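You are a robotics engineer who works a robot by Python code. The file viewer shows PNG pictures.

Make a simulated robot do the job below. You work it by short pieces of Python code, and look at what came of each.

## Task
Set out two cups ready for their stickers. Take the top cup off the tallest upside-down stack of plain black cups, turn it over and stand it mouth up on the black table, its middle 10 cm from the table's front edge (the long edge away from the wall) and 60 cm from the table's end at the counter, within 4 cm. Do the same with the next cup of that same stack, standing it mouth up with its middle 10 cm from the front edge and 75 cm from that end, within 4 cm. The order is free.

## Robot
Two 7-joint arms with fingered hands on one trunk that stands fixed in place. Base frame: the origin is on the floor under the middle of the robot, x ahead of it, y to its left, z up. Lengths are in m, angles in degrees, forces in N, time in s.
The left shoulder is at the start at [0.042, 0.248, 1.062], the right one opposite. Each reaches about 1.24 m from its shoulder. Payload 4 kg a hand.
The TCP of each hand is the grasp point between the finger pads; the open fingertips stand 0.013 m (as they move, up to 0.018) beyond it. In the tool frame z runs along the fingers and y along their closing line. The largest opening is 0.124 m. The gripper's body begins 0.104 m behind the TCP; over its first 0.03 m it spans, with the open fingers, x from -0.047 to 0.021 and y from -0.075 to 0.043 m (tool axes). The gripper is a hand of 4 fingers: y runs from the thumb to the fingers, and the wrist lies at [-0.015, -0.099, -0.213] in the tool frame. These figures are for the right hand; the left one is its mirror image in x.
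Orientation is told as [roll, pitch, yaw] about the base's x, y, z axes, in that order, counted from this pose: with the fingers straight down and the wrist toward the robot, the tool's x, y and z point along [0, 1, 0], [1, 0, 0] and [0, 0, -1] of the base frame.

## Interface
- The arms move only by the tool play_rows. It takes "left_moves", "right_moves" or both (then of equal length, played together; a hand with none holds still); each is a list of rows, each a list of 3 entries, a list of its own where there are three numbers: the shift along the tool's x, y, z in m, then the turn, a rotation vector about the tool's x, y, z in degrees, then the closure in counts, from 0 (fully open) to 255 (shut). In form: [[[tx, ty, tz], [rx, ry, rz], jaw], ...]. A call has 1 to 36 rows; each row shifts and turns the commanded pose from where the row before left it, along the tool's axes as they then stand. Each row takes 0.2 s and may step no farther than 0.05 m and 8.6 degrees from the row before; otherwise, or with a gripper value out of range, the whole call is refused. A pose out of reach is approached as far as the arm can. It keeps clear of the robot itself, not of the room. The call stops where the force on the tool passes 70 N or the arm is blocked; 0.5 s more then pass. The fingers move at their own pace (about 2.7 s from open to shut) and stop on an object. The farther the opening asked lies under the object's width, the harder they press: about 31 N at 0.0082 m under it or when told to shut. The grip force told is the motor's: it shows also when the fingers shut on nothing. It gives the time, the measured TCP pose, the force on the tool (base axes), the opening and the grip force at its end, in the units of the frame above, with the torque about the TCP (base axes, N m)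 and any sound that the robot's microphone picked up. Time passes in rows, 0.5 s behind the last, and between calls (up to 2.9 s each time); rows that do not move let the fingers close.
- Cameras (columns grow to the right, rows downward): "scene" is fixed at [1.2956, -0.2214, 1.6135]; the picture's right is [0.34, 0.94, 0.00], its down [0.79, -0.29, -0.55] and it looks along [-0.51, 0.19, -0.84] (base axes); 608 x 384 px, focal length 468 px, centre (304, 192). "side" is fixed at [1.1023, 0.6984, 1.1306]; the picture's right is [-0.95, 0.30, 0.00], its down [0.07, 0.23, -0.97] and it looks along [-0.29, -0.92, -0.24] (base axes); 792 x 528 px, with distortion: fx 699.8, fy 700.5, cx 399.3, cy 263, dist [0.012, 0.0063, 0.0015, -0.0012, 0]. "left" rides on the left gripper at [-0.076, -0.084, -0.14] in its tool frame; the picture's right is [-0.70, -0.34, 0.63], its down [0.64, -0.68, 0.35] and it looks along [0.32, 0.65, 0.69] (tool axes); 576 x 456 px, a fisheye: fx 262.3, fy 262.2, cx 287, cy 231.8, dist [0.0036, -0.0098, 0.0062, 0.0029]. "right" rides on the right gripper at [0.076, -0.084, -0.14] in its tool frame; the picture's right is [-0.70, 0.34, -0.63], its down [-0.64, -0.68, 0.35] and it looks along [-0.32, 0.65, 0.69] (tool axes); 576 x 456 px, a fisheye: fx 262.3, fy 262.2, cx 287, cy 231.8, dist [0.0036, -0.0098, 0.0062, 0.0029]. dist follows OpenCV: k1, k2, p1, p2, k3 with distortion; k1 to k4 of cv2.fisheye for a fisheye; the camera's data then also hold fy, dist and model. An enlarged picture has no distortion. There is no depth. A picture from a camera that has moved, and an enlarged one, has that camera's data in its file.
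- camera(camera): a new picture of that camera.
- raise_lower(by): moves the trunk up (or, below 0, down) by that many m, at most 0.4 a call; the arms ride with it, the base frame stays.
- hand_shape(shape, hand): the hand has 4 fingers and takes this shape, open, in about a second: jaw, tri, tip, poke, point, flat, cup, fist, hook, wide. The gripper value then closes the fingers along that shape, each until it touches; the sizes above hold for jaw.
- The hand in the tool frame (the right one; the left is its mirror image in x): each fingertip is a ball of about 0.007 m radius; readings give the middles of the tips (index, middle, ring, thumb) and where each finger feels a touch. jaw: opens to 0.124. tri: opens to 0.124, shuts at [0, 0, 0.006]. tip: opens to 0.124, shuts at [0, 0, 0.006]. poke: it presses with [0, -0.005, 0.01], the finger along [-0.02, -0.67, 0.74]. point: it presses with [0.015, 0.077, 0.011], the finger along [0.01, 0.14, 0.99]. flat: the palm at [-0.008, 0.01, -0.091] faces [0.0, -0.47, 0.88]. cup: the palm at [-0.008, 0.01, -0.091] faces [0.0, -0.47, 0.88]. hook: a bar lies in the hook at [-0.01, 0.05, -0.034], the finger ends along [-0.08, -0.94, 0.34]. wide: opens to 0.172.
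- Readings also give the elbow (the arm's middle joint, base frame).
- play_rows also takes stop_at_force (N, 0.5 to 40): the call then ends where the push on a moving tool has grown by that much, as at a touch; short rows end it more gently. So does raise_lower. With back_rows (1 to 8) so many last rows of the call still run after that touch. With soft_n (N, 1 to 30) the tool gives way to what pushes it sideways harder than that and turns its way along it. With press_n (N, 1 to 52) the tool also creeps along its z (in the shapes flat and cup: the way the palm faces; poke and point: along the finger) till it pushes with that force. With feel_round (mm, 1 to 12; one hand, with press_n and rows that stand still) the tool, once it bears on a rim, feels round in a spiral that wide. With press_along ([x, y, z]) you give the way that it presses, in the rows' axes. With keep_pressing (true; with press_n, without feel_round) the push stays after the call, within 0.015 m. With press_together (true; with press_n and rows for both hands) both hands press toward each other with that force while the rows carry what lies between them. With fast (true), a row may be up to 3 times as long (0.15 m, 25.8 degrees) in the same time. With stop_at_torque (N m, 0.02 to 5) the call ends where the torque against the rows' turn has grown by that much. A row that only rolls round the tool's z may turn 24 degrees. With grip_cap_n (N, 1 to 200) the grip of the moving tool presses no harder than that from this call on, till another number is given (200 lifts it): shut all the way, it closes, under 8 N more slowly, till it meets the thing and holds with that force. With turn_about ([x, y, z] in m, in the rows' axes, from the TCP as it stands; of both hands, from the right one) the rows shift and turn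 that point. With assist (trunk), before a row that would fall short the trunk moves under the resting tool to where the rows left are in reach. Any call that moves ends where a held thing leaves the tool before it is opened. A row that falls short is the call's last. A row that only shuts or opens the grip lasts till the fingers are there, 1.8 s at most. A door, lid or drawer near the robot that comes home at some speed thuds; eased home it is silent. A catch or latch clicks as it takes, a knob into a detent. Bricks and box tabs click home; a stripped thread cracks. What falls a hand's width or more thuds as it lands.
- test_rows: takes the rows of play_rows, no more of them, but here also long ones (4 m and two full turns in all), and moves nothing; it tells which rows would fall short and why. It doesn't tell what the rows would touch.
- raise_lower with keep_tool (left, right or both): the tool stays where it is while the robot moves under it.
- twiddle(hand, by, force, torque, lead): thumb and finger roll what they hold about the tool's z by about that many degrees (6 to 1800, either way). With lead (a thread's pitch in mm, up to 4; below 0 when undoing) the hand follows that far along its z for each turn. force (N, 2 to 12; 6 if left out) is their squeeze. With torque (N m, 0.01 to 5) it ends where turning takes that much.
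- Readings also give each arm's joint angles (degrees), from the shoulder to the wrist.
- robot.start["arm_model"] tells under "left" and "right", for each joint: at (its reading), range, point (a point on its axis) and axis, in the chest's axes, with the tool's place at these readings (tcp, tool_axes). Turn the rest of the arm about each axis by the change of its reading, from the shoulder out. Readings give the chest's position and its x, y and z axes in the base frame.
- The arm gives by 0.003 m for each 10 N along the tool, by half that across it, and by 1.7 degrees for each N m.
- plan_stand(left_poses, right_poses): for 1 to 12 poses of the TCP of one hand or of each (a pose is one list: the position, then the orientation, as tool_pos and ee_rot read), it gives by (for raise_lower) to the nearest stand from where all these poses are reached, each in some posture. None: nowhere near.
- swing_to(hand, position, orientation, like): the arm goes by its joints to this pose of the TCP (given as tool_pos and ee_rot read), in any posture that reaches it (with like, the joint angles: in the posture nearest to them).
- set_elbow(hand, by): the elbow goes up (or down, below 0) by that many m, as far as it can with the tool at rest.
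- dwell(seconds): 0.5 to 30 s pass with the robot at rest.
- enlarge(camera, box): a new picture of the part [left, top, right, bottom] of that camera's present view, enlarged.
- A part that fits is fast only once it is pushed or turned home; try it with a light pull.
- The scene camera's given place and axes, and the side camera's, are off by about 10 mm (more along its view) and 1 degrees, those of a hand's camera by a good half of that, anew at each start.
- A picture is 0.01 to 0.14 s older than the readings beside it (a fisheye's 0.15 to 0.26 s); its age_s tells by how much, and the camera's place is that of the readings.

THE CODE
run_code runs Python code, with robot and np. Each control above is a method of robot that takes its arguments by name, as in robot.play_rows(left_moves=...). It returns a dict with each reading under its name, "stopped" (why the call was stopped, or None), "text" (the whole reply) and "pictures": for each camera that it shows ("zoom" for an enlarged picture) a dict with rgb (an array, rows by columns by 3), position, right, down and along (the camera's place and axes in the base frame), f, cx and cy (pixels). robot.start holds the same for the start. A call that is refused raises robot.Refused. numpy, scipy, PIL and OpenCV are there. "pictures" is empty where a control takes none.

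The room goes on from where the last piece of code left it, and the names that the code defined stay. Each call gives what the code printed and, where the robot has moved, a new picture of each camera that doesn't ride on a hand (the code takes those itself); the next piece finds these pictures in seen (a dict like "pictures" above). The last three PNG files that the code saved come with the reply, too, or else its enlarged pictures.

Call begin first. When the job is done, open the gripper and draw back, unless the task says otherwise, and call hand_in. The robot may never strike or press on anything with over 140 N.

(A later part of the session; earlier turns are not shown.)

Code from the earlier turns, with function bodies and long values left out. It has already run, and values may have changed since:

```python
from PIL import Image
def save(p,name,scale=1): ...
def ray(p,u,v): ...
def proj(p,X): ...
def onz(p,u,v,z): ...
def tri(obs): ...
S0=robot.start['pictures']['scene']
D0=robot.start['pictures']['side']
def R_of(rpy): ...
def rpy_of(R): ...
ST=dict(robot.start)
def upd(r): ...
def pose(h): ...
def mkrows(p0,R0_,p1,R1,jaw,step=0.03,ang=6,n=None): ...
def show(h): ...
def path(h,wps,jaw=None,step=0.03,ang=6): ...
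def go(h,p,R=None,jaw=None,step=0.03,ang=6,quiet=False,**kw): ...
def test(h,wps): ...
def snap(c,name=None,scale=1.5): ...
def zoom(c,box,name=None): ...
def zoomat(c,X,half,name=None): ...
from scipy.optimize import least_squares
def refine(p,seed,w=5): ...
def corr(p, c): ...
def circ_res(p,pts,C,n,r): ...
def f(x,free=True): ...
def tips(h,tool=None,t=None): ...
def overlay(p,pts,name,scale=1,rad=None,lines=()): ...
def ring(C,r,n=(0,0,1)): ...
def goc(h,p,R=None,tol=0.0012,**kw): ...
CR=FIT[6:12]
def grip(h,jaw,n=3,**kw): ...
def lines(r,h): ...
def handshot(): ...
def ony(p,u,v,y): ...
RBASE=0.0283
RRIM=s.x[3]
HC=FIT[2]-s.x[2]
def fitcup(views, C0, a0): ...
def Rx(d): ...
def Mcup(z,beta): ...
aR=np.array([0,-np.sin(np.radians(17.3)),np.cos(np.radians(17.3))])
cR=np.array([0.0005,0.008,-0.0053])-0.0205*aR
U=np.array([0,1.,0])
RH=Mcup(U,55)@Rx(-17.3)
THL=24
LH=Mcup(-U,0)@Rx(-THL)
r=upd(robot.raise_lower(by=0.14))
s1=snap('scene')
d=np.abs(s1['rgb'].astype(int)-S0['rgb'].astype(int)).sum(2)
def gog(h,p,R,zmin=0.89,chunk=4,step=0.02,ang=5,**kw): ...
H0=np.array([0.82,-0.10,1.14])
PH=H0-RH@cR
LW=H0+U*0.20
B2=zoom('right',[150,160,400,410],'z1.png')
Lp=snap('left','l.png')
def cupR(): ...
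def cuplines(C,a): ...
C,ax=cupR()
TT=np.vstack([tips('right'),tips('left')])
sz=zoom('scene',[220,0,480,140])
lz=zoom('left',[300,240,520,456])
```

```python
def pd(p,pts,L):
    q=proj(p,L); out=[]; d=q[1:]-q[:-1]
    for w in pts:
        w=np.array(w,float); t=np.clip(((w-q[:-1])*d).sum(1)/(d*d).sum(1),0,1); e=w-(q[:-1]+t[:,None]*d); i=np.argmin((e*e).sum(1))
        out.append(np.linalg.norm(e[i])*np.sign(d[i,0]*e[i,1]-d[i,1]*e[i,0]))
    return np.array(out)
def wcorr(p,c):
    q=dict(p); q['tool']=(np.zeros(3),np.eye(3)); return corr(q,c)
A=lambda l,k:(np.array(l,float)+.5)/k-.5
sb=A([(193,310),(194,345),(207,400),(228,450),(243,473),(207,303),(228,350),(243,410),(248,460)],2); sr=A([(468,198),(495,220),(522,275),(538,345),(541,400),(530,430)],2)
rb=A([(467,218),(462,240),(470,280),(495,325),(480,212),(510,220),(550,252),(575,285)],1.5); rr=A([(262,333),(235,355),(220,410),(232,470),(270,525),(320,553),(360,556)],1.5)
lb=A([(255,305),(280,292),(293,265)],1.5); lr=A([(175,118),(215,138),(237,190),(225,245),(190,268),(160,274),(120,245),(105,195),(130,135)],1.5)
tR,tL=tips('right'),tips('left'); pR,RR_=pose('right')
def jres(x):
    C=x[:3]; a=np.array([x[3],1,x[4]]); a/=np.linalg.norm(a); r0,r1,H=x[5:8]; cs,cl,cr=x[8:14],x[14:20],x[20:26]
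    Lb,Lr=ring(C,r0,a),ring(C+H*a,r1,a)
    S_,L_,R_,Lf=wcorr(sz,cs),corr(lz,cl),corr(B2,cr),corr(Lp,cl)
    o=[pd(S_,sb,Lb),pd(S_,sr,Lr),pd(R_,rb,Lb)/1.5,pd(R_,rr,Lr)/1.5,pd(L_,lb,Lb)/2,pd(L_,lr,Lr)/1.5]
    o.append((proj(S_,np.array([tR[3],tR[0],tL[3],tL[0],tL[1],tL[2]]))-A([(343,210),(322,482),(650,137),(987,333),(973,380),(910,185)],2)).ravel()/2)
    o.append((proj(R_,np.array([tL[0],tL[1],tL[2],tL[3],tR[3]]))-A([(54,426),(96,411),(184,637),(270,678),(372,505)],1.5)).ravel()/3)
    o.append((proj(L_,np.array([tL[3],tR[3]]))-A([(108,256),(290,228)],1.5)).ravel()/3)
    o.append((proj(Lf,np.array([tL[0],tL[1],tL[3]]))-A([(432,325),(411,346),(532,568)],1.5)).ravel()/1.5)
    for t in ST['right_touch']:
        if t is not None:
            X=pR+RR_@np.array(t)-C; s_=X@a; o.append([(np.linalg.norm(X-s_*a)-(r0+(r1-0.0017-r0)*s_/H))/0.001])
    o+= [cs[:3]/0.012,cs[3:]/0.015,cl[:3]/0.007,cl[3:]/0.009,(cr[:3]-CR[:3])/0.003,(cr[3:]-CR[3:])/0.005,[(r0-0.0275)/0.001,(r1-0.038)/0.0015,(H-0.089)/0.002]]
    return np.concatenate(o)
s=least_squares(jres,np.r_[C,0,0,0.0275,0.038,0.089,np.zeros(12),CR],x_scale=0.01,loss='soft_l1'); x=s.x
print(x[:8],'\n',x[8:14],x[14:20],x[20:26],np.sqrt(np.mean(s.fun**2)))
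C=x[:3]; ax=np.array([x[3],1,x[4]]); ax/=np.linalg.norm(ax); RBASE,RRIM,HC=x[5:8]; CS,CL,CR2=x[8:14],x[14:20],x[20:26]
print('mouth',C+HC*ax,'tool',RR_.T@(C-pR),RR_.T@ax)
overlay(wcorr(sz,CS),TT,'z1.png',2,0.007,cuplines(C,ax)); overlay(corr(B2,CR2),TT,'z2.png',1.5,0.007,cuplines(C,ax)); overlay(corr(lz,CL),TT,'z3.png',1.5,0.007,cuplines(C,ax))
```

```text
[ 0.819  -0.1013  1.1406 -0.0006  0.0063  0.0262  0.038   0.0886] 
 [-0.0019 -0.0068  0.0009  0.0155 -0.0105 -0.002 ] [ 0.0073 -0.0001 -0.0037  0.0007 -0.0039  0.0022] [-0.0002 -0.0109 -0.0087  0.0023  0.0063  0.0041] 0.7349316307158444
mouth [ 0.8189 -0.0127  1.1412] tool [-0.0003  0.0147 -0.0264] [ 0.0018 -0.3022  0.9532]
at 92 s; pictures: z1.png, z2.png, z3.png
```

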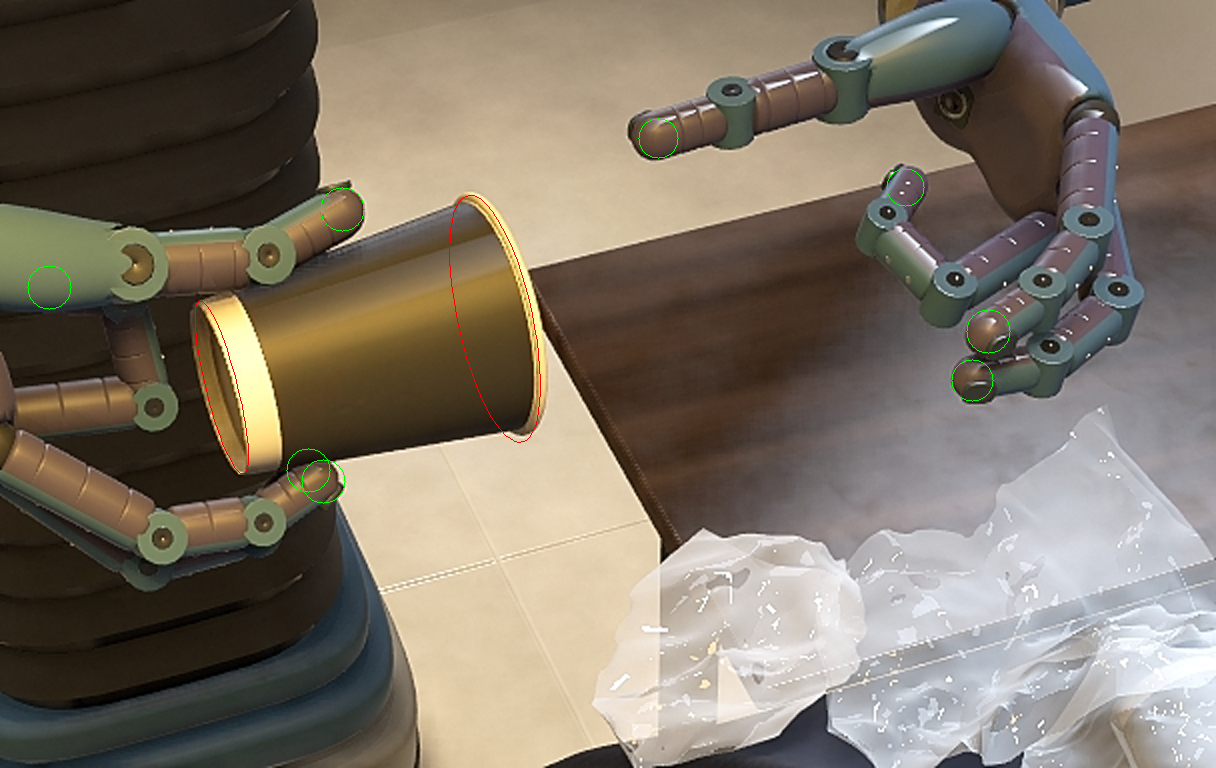

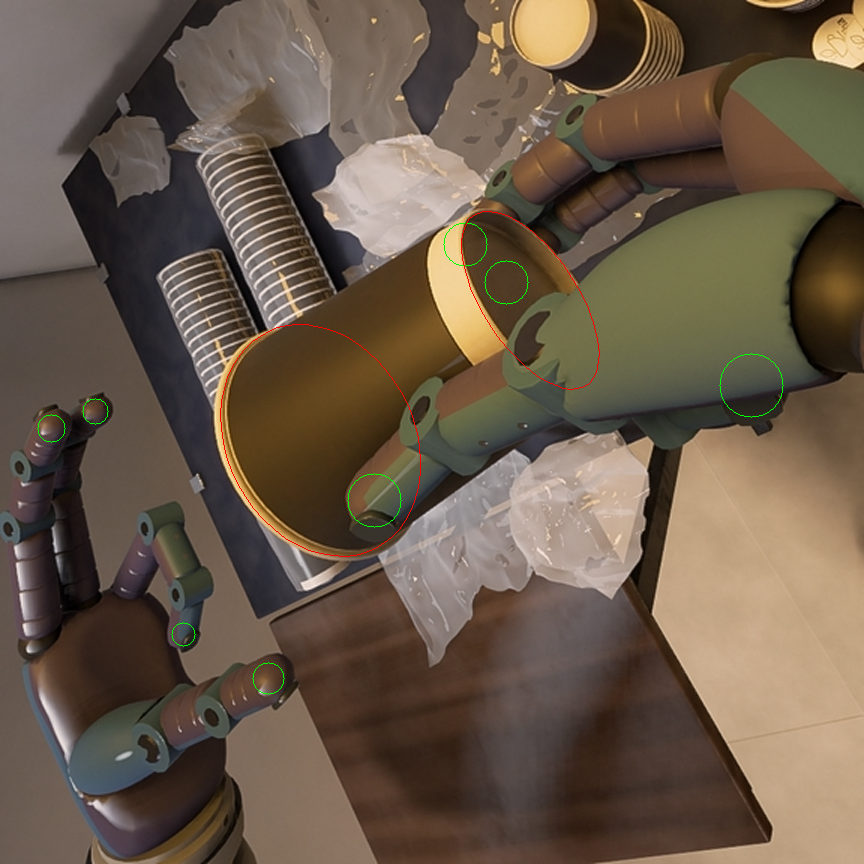

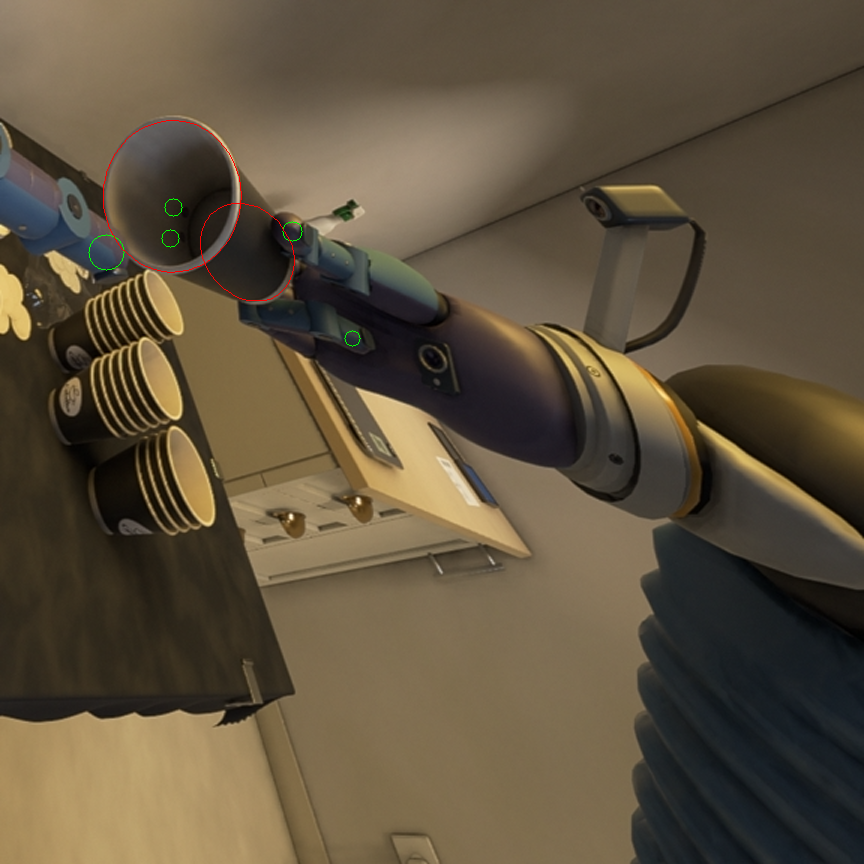

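```python
cR=RR_.T@(C-pR); aR=RR_.T@ax
mL=np.array([0,0.0155,-0.0249]); MO=C+HC*ax; PL=MO-LH@mL; print(PL)
gog('left',PL+U*0.06,LH,chunk=3,step=0.015,zmin=0.88)
C,ax=cupR(); MO=C+HC*ax; PL=MO-LH@mL
goc('left',PL,LH,step=0.01,stop_at_force=2.5)
show('right')
sz=zoom('scene',[220,0,420,130],'z1.png')
B3=zoom('right',[110,150,370,410],'z2.png')
lz=zoom('left',[190,160,450,420],'z3.png')
```

```text
[ 0.8149 -0.0418  1.1412]
  elbow [0.3376, 0.4964, 0.8811] 
  elbow [0.3505, 0.4642, 0.8678] 
   raised [0.3618, 0.5159, 0.9214]
left pos [0.8141, 0.0197, 1.1394] rot [-90.0, -0.2, 24.2] F [0.0, -0.1, -0.1] w 0.1236 gf 0.0 q [48.6, 33.3, -42.8, 111.6, 13.2, -37.9, 130.5] elb [0.3618, 0.5159, 0.9214] stopped None
left pos [0.8161, -0.0429, 1.142] rot [-89.8, 0.0, 23.6] F [0.1, -0.4, -0.1] w 0.1236 gf 0.1 q [50.4, 27.4, -45.0, 109.8, 9.7, -40.9, 131.0] elb [0.3865, 0.4645, 0.9123] stopped None
right pos [0.8175, -0.0732, 1.1464] rot [67.0, 51.9, -28.6] F [1.4, -0.6, 0.0] w 0.0629 gf 4.4 q [54.0, 22.5, -22.1, 100.9, 59.9, -90.1, 120.8] elb [0.4227, -0.4349, 0.9328] stopped None
at 98 s; pictures: scene, side, z1.png, z2.png, z3.png
```

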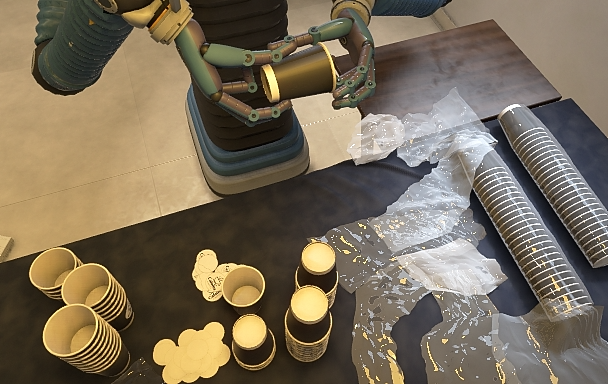

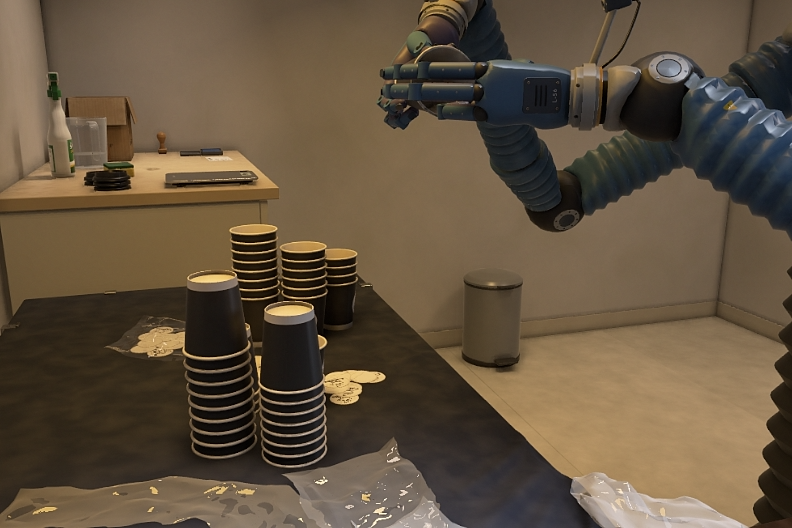

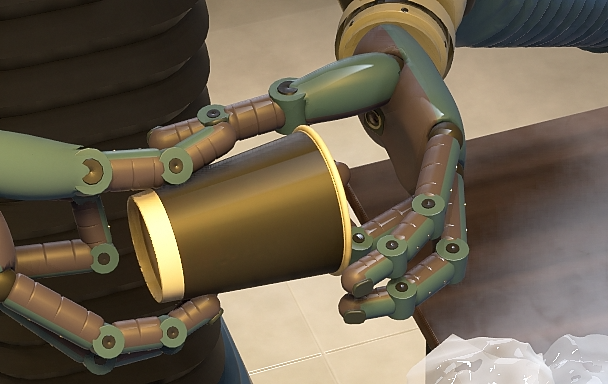

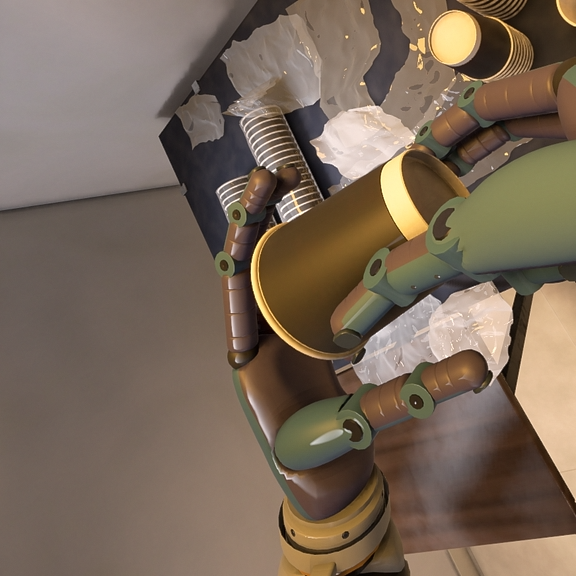

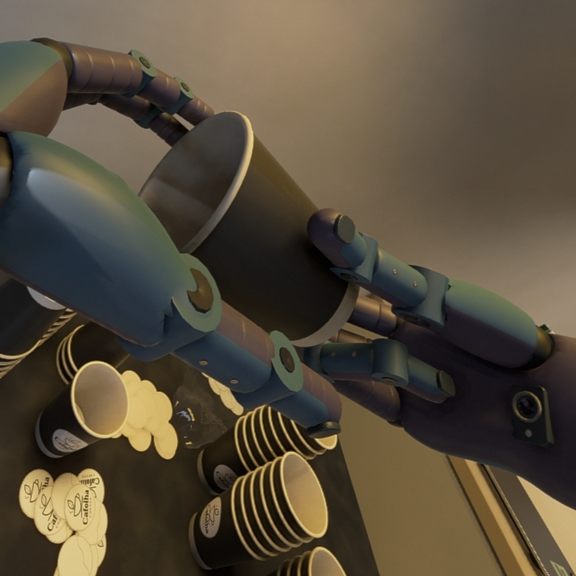

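```python
r=grip('left',75,2,grip_cap_n=3); lines(r,'left')
sz=zoom('scene',[220,0,420,130],'z1.png')
B3=zoom('right',[110,150,370,410],'z2.png')
lz=zoom('left',[190,160,450,420],'z3.png')
```

```text
time: 99.7
left_tool_pos: [0.816, -0.0431, 1.1417]
left_ee_rot: [-89.8, -0.1, 23.5]
left_ft_force: [0.2, 0.4, 0.4]
left_mean force: [-0.15, 0.01, -0.06]
left_ft_torque: [-0.01, 0.01, -0.02]
left_gripper_width: 0.0872
left_gripper_force: 0.3
left_shape: tri
left_fingertips: [[-0.009, 0.0502, 0.0046], [0.0083, 0.0497, 0.0049], [0.0241, -0.0114, -0.067], [-0.0003, -0.0531, 0.0039]]
left_joint angles: [50.4, 27.4, -45.0, 109.8, 9.7, -40.9, 131.0]
left_elbow: [0.3865, 0.4645, 0.9123]
left joints allow a turn about the tool's z of: [350.0, -120.0]
stops so far: 1
at 100 s; pictures: scene, side, z1.png, z2.png, z3.png
```

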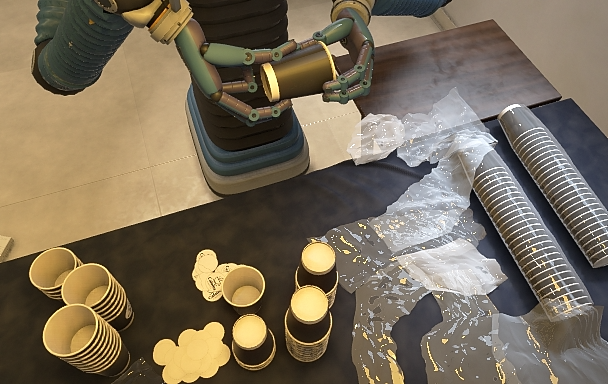

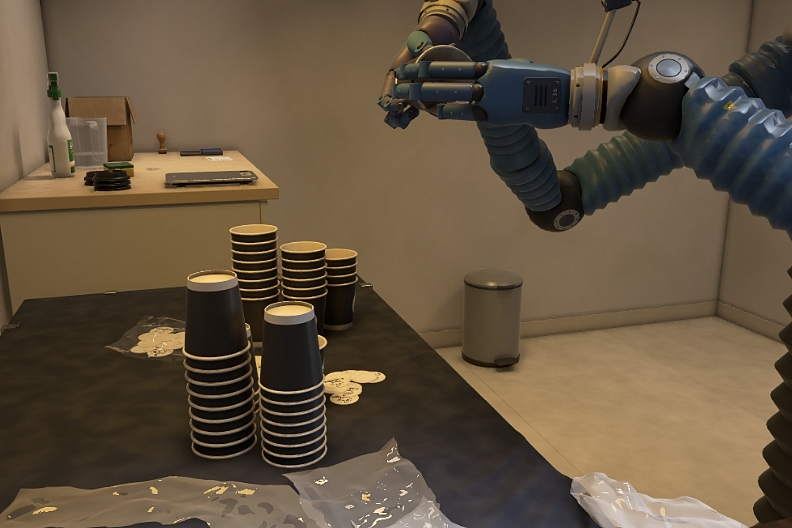

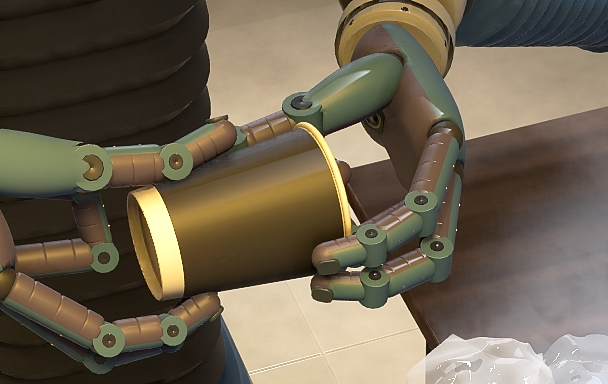

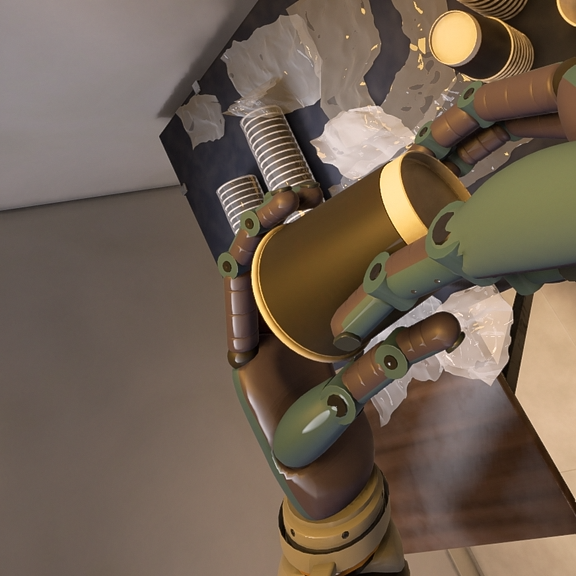

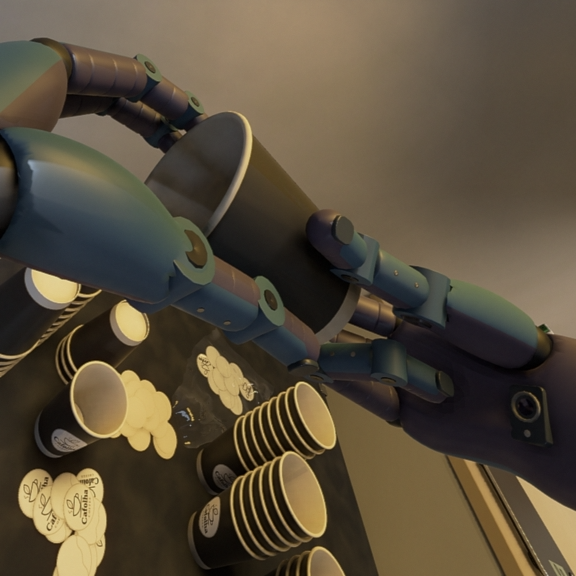

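```python
r=grip('left',255,6,grip_cap_n=3); print(r['text'])
sz=zoom('scene',[220,0,420,130],'z1.png')
B3=zoom('right',[110,150,370,410],'z2.png')
lz=zoom('left',[190,160,450,420],'z3.png')
```

```text
time: 101.2
left_tool_pos: [0.8159, -0.0431, 1.1418]
left_ee_rot: [-89.8, -0.1, 23.5]
left_ft_force: [0.4, -0.7, 0.3]
left_mean force: [-0.16, 0.18, 0.07]
left_ft_torque: [0.01, 0.0, 0.0]
left_gripper_width: 0.0801
left_gripper_force: 3.5
left_shape: tri
left_fingertips: [[-0.0088, 0.0465, 0.0054], [0.009, 0.0426, 0.0039], [0.0238, -0.0095, -0.0731], [-0.0006, -0.0491, 0.0042]]
left_touch: [[-0.0096, 0.0487, -0.0111], [0.0081, 0.0378, 0.0026], -, [-0.0005, -0.0227, -0.0243]]
left_joint angles: [50.4, 27.4, -45.0, 109.8, 9.7, -40.9, 131.0]
left_elbow: [0.3865, 0.4645, 0.9123]
right_tool_pos: [0.8174, -0.073, 1.1461]
right_ee_rot: [66.8, 51.8, -28.7]
right_ft_force: [0.2, 0.6, -0.8]
right_mean force: [0.19, -0.28, -0.08]
right_ft_torque: [0.01, 0.0, 0.02]
right_gripper_width: 0.0652
right_gripper_force: 4.3
right_shape: tri
right_fingertips: [[0.0099, 0.0392, 0.0054], [-0.0091, 0.0394, 0.0051], [-0.024, -0.0086, -0.0763], [0.0005, -0.0397, 0.0063]]
right_touch: [[0.0059, 0.0321, 0.0044], [-0.0097, 0.035, 0.0032], -, [0.0037, -0.0193, -0.014]]
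right_joint angles: [54.0, 22.5, -22.1, 100.9, 59.8, -90.1, 120.8]
right_elbow: [0.4227, -0.4349, 0.9328]
left joints allow a turn about the tool's z of: [350.0, -120.0]
trunk travel left (down, up): [-0.365, 0.113]
chest position: [-0.0167, -0.0001, 1.2047]
chest axes: [[0.9993, 0.0, -0.0383], [0.0, 1.0, 0.0002], [0.0383, -0.0002, 0.9993]]
stops so far: 1
at 101 s; pictures: scene, side, z1.png, z2.png, z3.png
```

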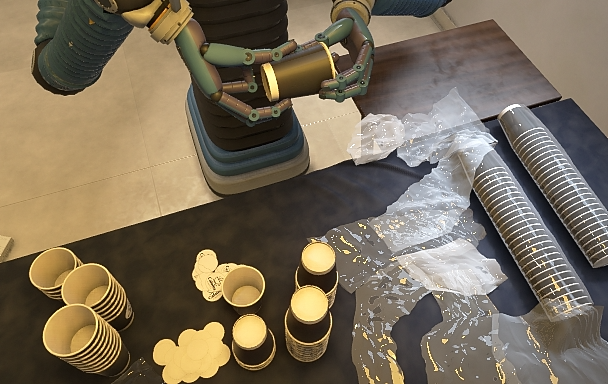

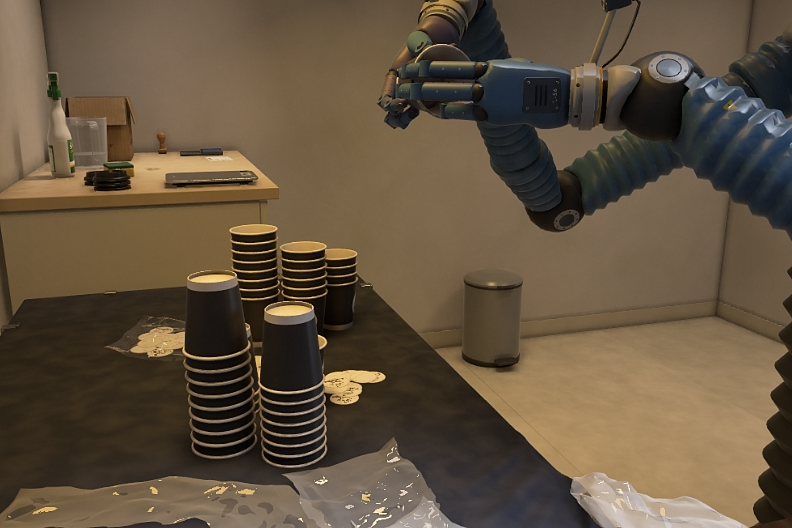

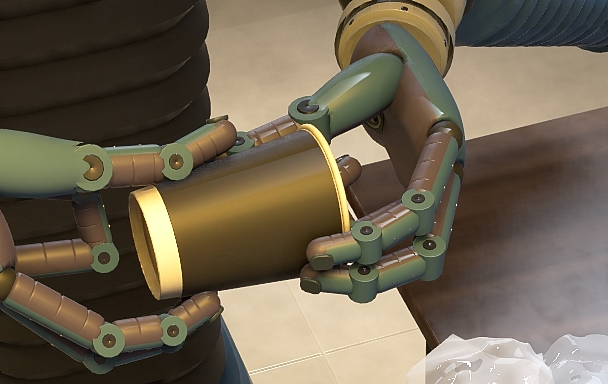

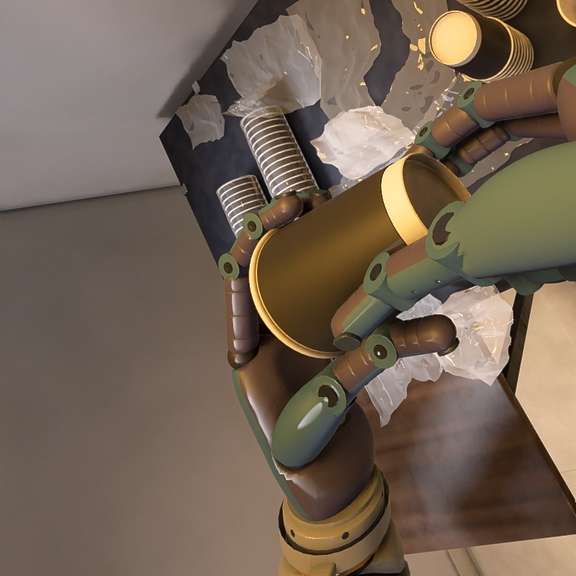

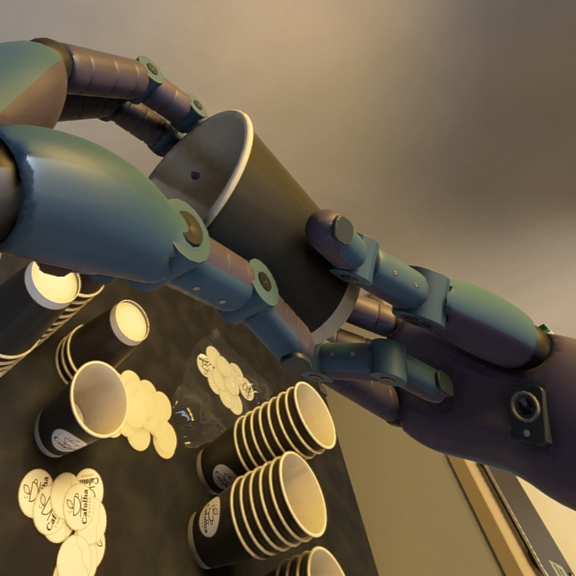

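```python
r=grip('right',40,3); print(ST['left_touch'],ST['left_gripper_width'],ST['left_gripper_force'],r['stopped'],ST['right_gripper_width'])
sz=zoom('scene',[220,0,420,130],'z1.png')
if r['stopped'] is None and ST['left_gripper_width']>0.07:
    p,R=pose('right'); go('right',p-U*0.09,R,step=0.015)
    print(ST['left_touch'],ST['left_gripper_width'])
sz=zoom('scene',[220,0,420,130],'z2.png')
lz=zoom('left',[190,160,450,420],'z3.png')
```

```text
[[-0.0082, 0.049, -0.0109], [0.0073, 0.0392, 0.0029], None, [-0.0015, -0.0245, -0.0229]] 0.0795 2.9 None 0.0982
right pos [0.8157, -0.1621, 1.1449] rot [67.0, 51.8, -28.6] F [-0.6, 0.1, 0.0] w 0.0982 gf 0.1 q [52.0, 27.8, -17.0, 100.1, 64.9, -91.1, 115.4] elb [0.3965, -0.4812, 0.9365] stopped None
[[-0.0083, 0.049, -0.0106], [0.0072, 0.0384, 0.0027], None, [-0.002, -0.0233, -0.0229]] 0.0795
at 110 s; pictures: scene, side, z1.png, z2.png, z3.png
```

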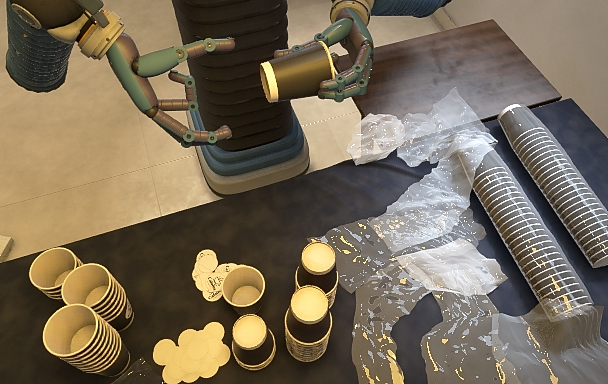

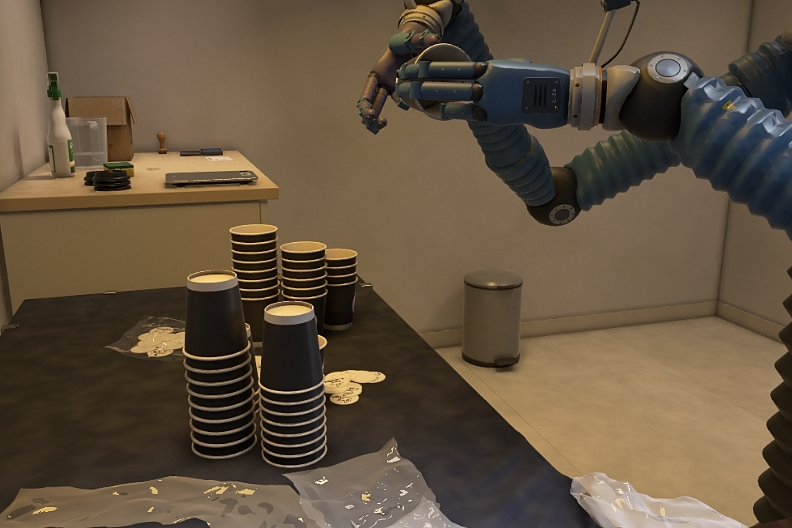

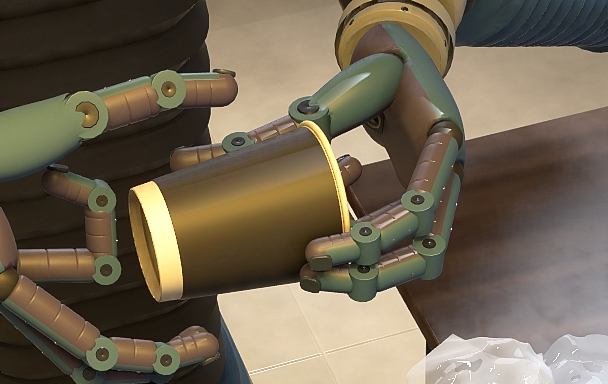

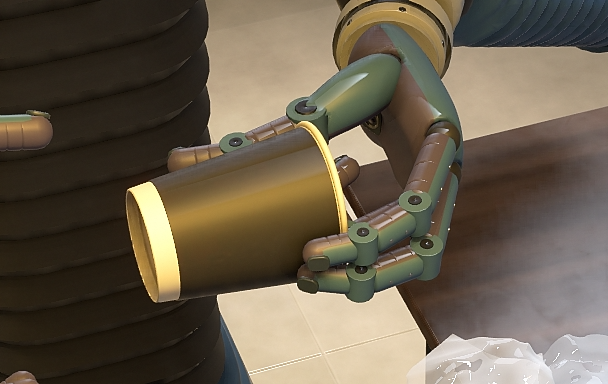

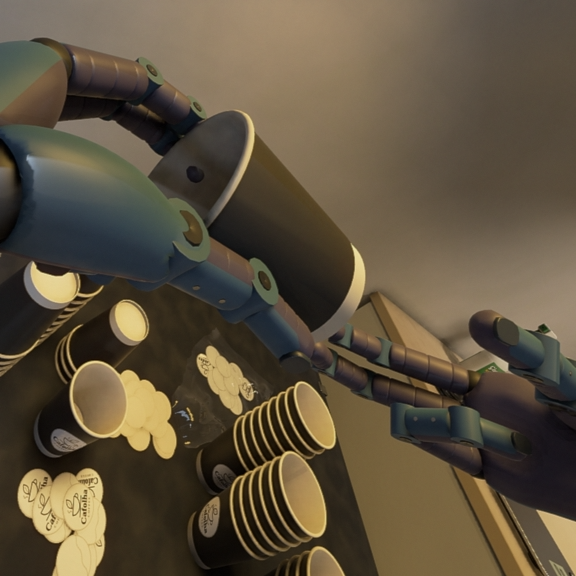

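```python
go('right',[0.80,-0.32,1.14],None,step=0.025)
go('right',[0.72,-0.52,1.10],[0,0,10],step=0.025)
T1=np.array([0.80,-0.295,0.70]); T2=np.array([0.80,-0.145,0.70])
edge=np.array([[0.70,y,0.70] for y in np.linspace(-0.895,0.1,40)]); end=np.array([[x,-0.895,0.70] for x in np.linspace(0.70,1.4,30)])
Ls=[ring(T1,0.0262),ring(T2,0.0262),edge,end]
R5=snap('right'); overlay(corr(R5,CR2),[],'z1.png',2,None,Ls)
s2=snap('scene'); overlay(wcorr(s2,CS),[],'z2.png',2,None,Ls)
R5z=zoom('right',[60,100,280,320]); overlay(corr(R5z,CR2),[],'z3.png',1.5,None,Ls[:3])
```

```text
right pos [0.7998, -0.3197, 1.1403] rot [67.0, 51.8, -28.6] F [-1.0, -0.4, -0.3] w 0.0982 gf 0.1 q [47.9, 37.1, -8.0, 96.7, 73.8, -93.1, 105.2] elb [0.3434, -0.5566, 0.9437] stopped None
right pos [0.7207, -0.5203, 1.0991] rot [0.1, 0.3, 10.4] F [0.4, 0.7, -0.9] w 0.0982 gf 0.0 q [50.6, 59.5, -19.8, 102.2, 65.5, -88.9, 12.1] elb [0.2427, -0.6908, 1.0515] stopped None
at 119 s; pictures: scene, side, z1.png, z2.png, z3.png
```

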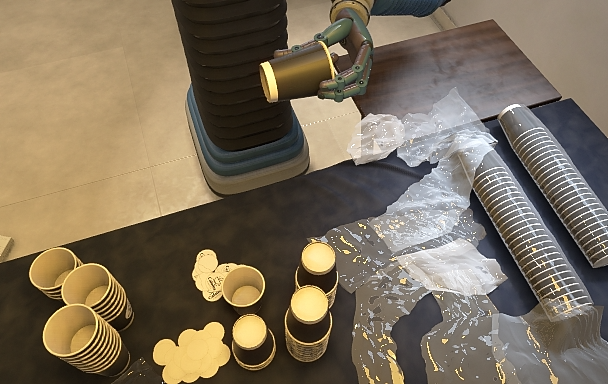

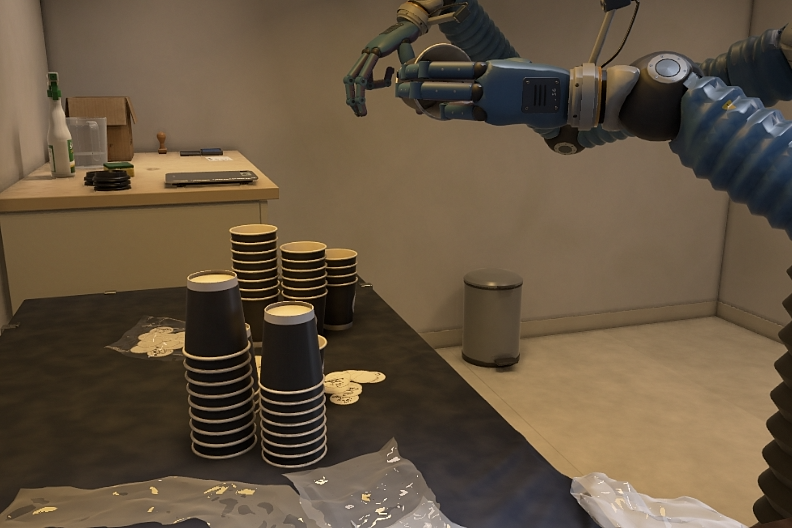

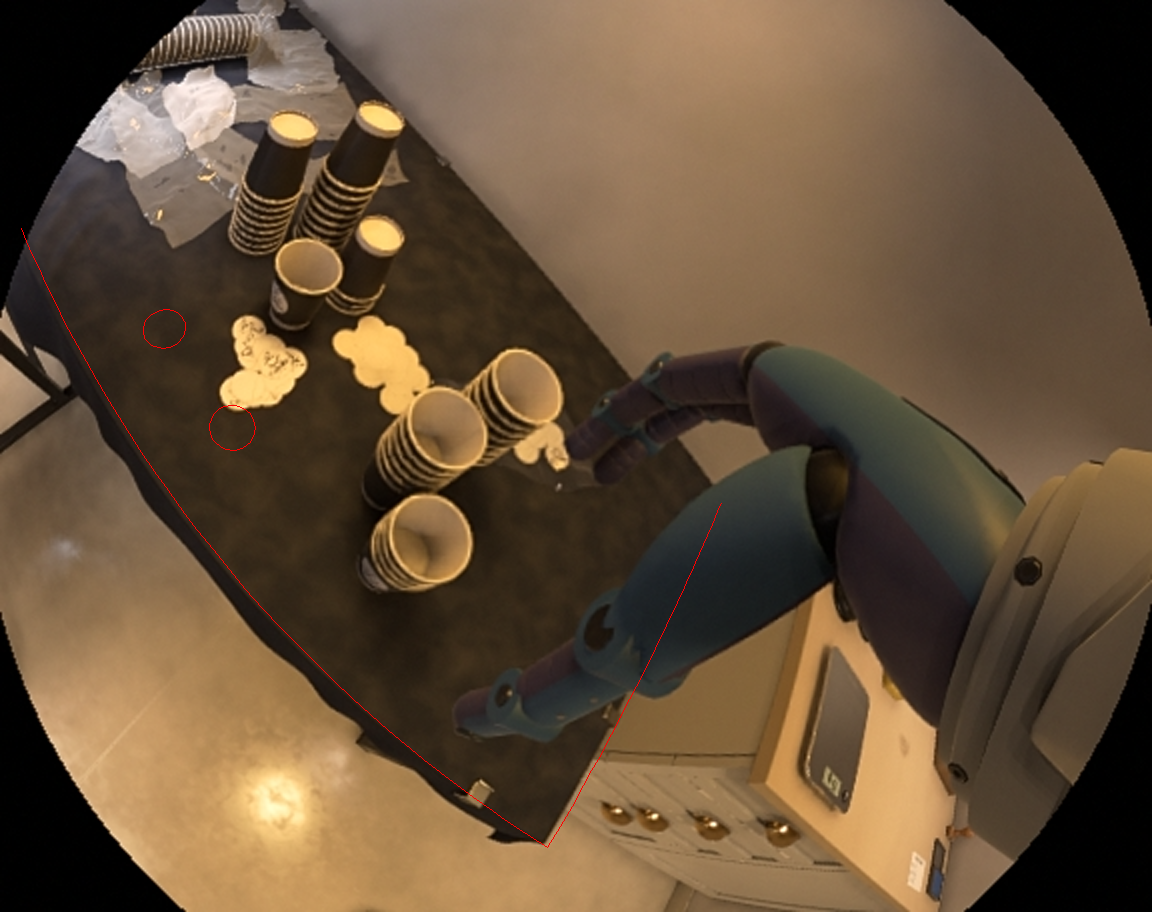

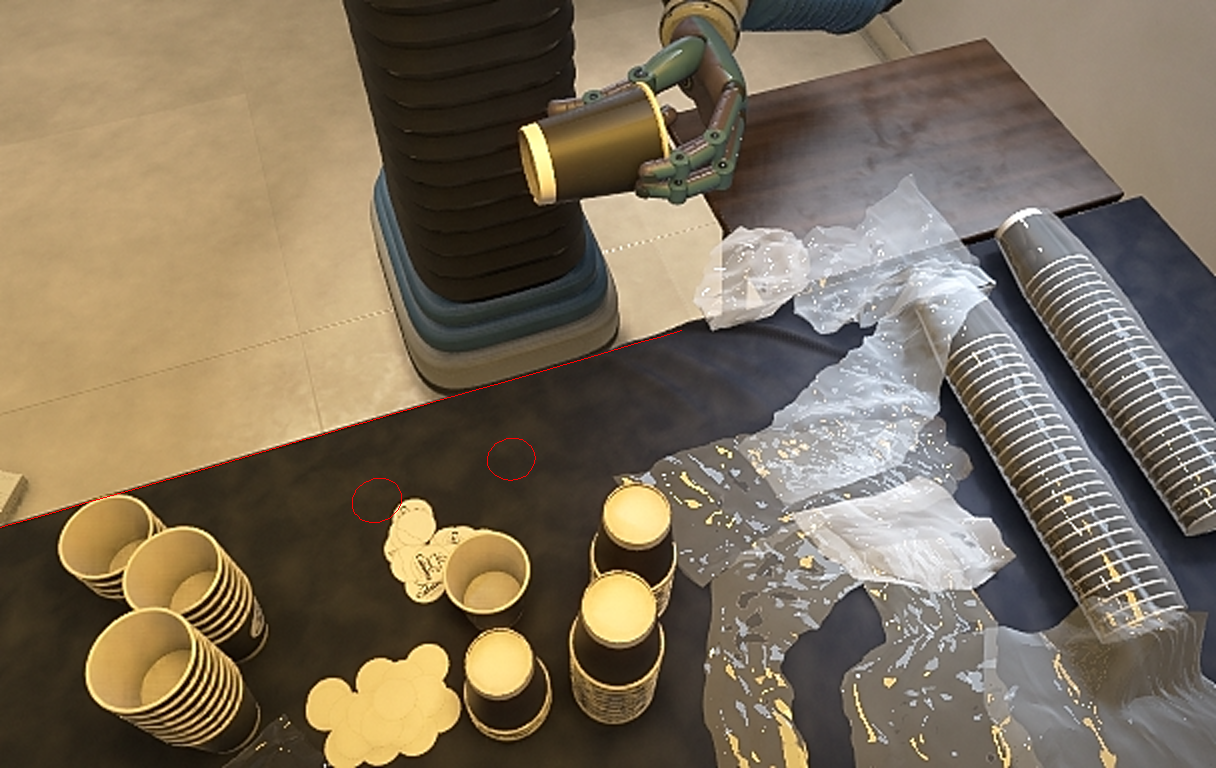

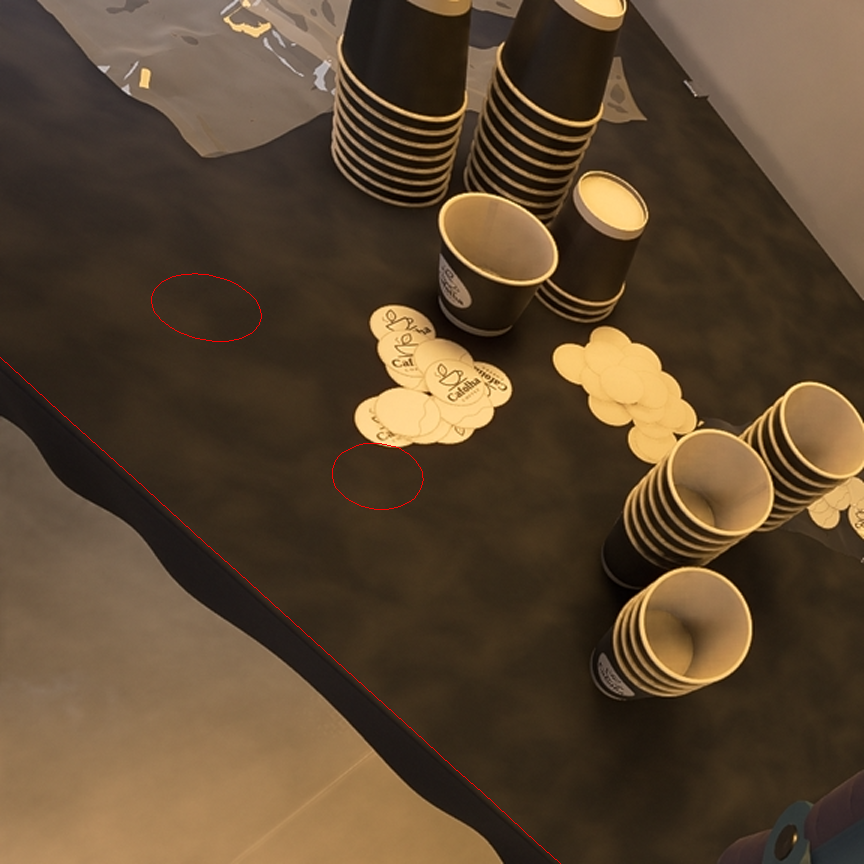

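```python
T1=np.array([0.793,-0.299,0.70]); T2=np.array([0.798,-0.143,0.70])
aL=np.array([0,-np.sin(np.radians(THL)),np.cos(np.radians(THL))]); bL=mL+HC*aL
LP=R_of([0,-THL,-25])
gog('left',[0.79,-0.12,1.04],LP,chunk=5,step=0.02,ang=5,zmin=0.89)
print(ST['left_touch'],ST['left_gripper_width'])
gog('left',T1+[0,0,0.07]-LP@bL,LP,chunk=5,step=0.02,ang=5,zmin=0.87)
print(ST['left_touch'],ST['left_gripper_width'])
def cupL():
    p,R=pose('left'); return p+R@bL,-R@aL
C,ax=cupL(); print(C,ax)
u,v=proj(D0,C+[0,0,0.03])[0]; sd=zoom('side',[u-90,v-90,u+90,v+90]); overlay(sd,tips('left'),'z1.png',1.3,0.007,cuplines(C,ax))
rz,_=zoomat('right',C+[0,0,0.03],55); overlay(corr(rz,CR2),tips('left'),'z2.png',1.3,0.007,cuplines(C,ax)+[ring(T1,RBASE)])
lz=zoom('left',[190,160,450,420]); overlay(corr(lz,CL),tips('left'),'z3.png',1.3,0.007,cuplines(C,ax)+[ring(T1,RBASE)])
```

```text
elbow [0.4193, 0.4996, 0.9974] 
  elbow [0.4516, 0.5044, 1.0734] 
  elbow [0.4802, 0.4764, 1.1412] 
  elbow [0.5028, 0.4383, 1.179] 
left pos [0.7909, -0.1181, 1.0395] rot [-0.4, -23.6, -24.6] F [0.2, 0.8, -0.8] w 0.0793 gf 3.0 q [88.3, 25.2, -87.0, 104.2, 32.8, -60.3, 68.9] elb [0.5028, 0.4383, 1.179] stopped None
[[-0.0077, 0.0498, -0.0105], [0.0065, 0.039, 0.0014], None, [-0.0016, -0.0237, -0.0235]] 0.0793
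  elbow [0.5175, 0.3762, 1.1373] 
  elbow [0.5207, 0.3118, 1.0944] 
  elbow [0.5158, 0.2558, 1.059] 
left pos [0.7898, -0.2978, 0.8291] rot [0.2, -24.1, -25.2] F [-0.3, -0.1, 0.8] w 0.0793 gf 3.0 q [75.3, 5.1, -93.9, 83.9, 13.9, -56.3, 78.4] elb [0.5158, 0.2558, 1.059] stopped None
[[-0.0073, 0.0487, -0.0118], [0.0071, 0.0386, 0.0012], None, [-0.0022, -0.024, -0.0229]] 0.0793
[ 0.7936 -0.2994  0.7696] [-0.0029 -0.0021  1.    ]
at 133 s; pictures: scene, side, z1.png, z2.png, z3.png
```

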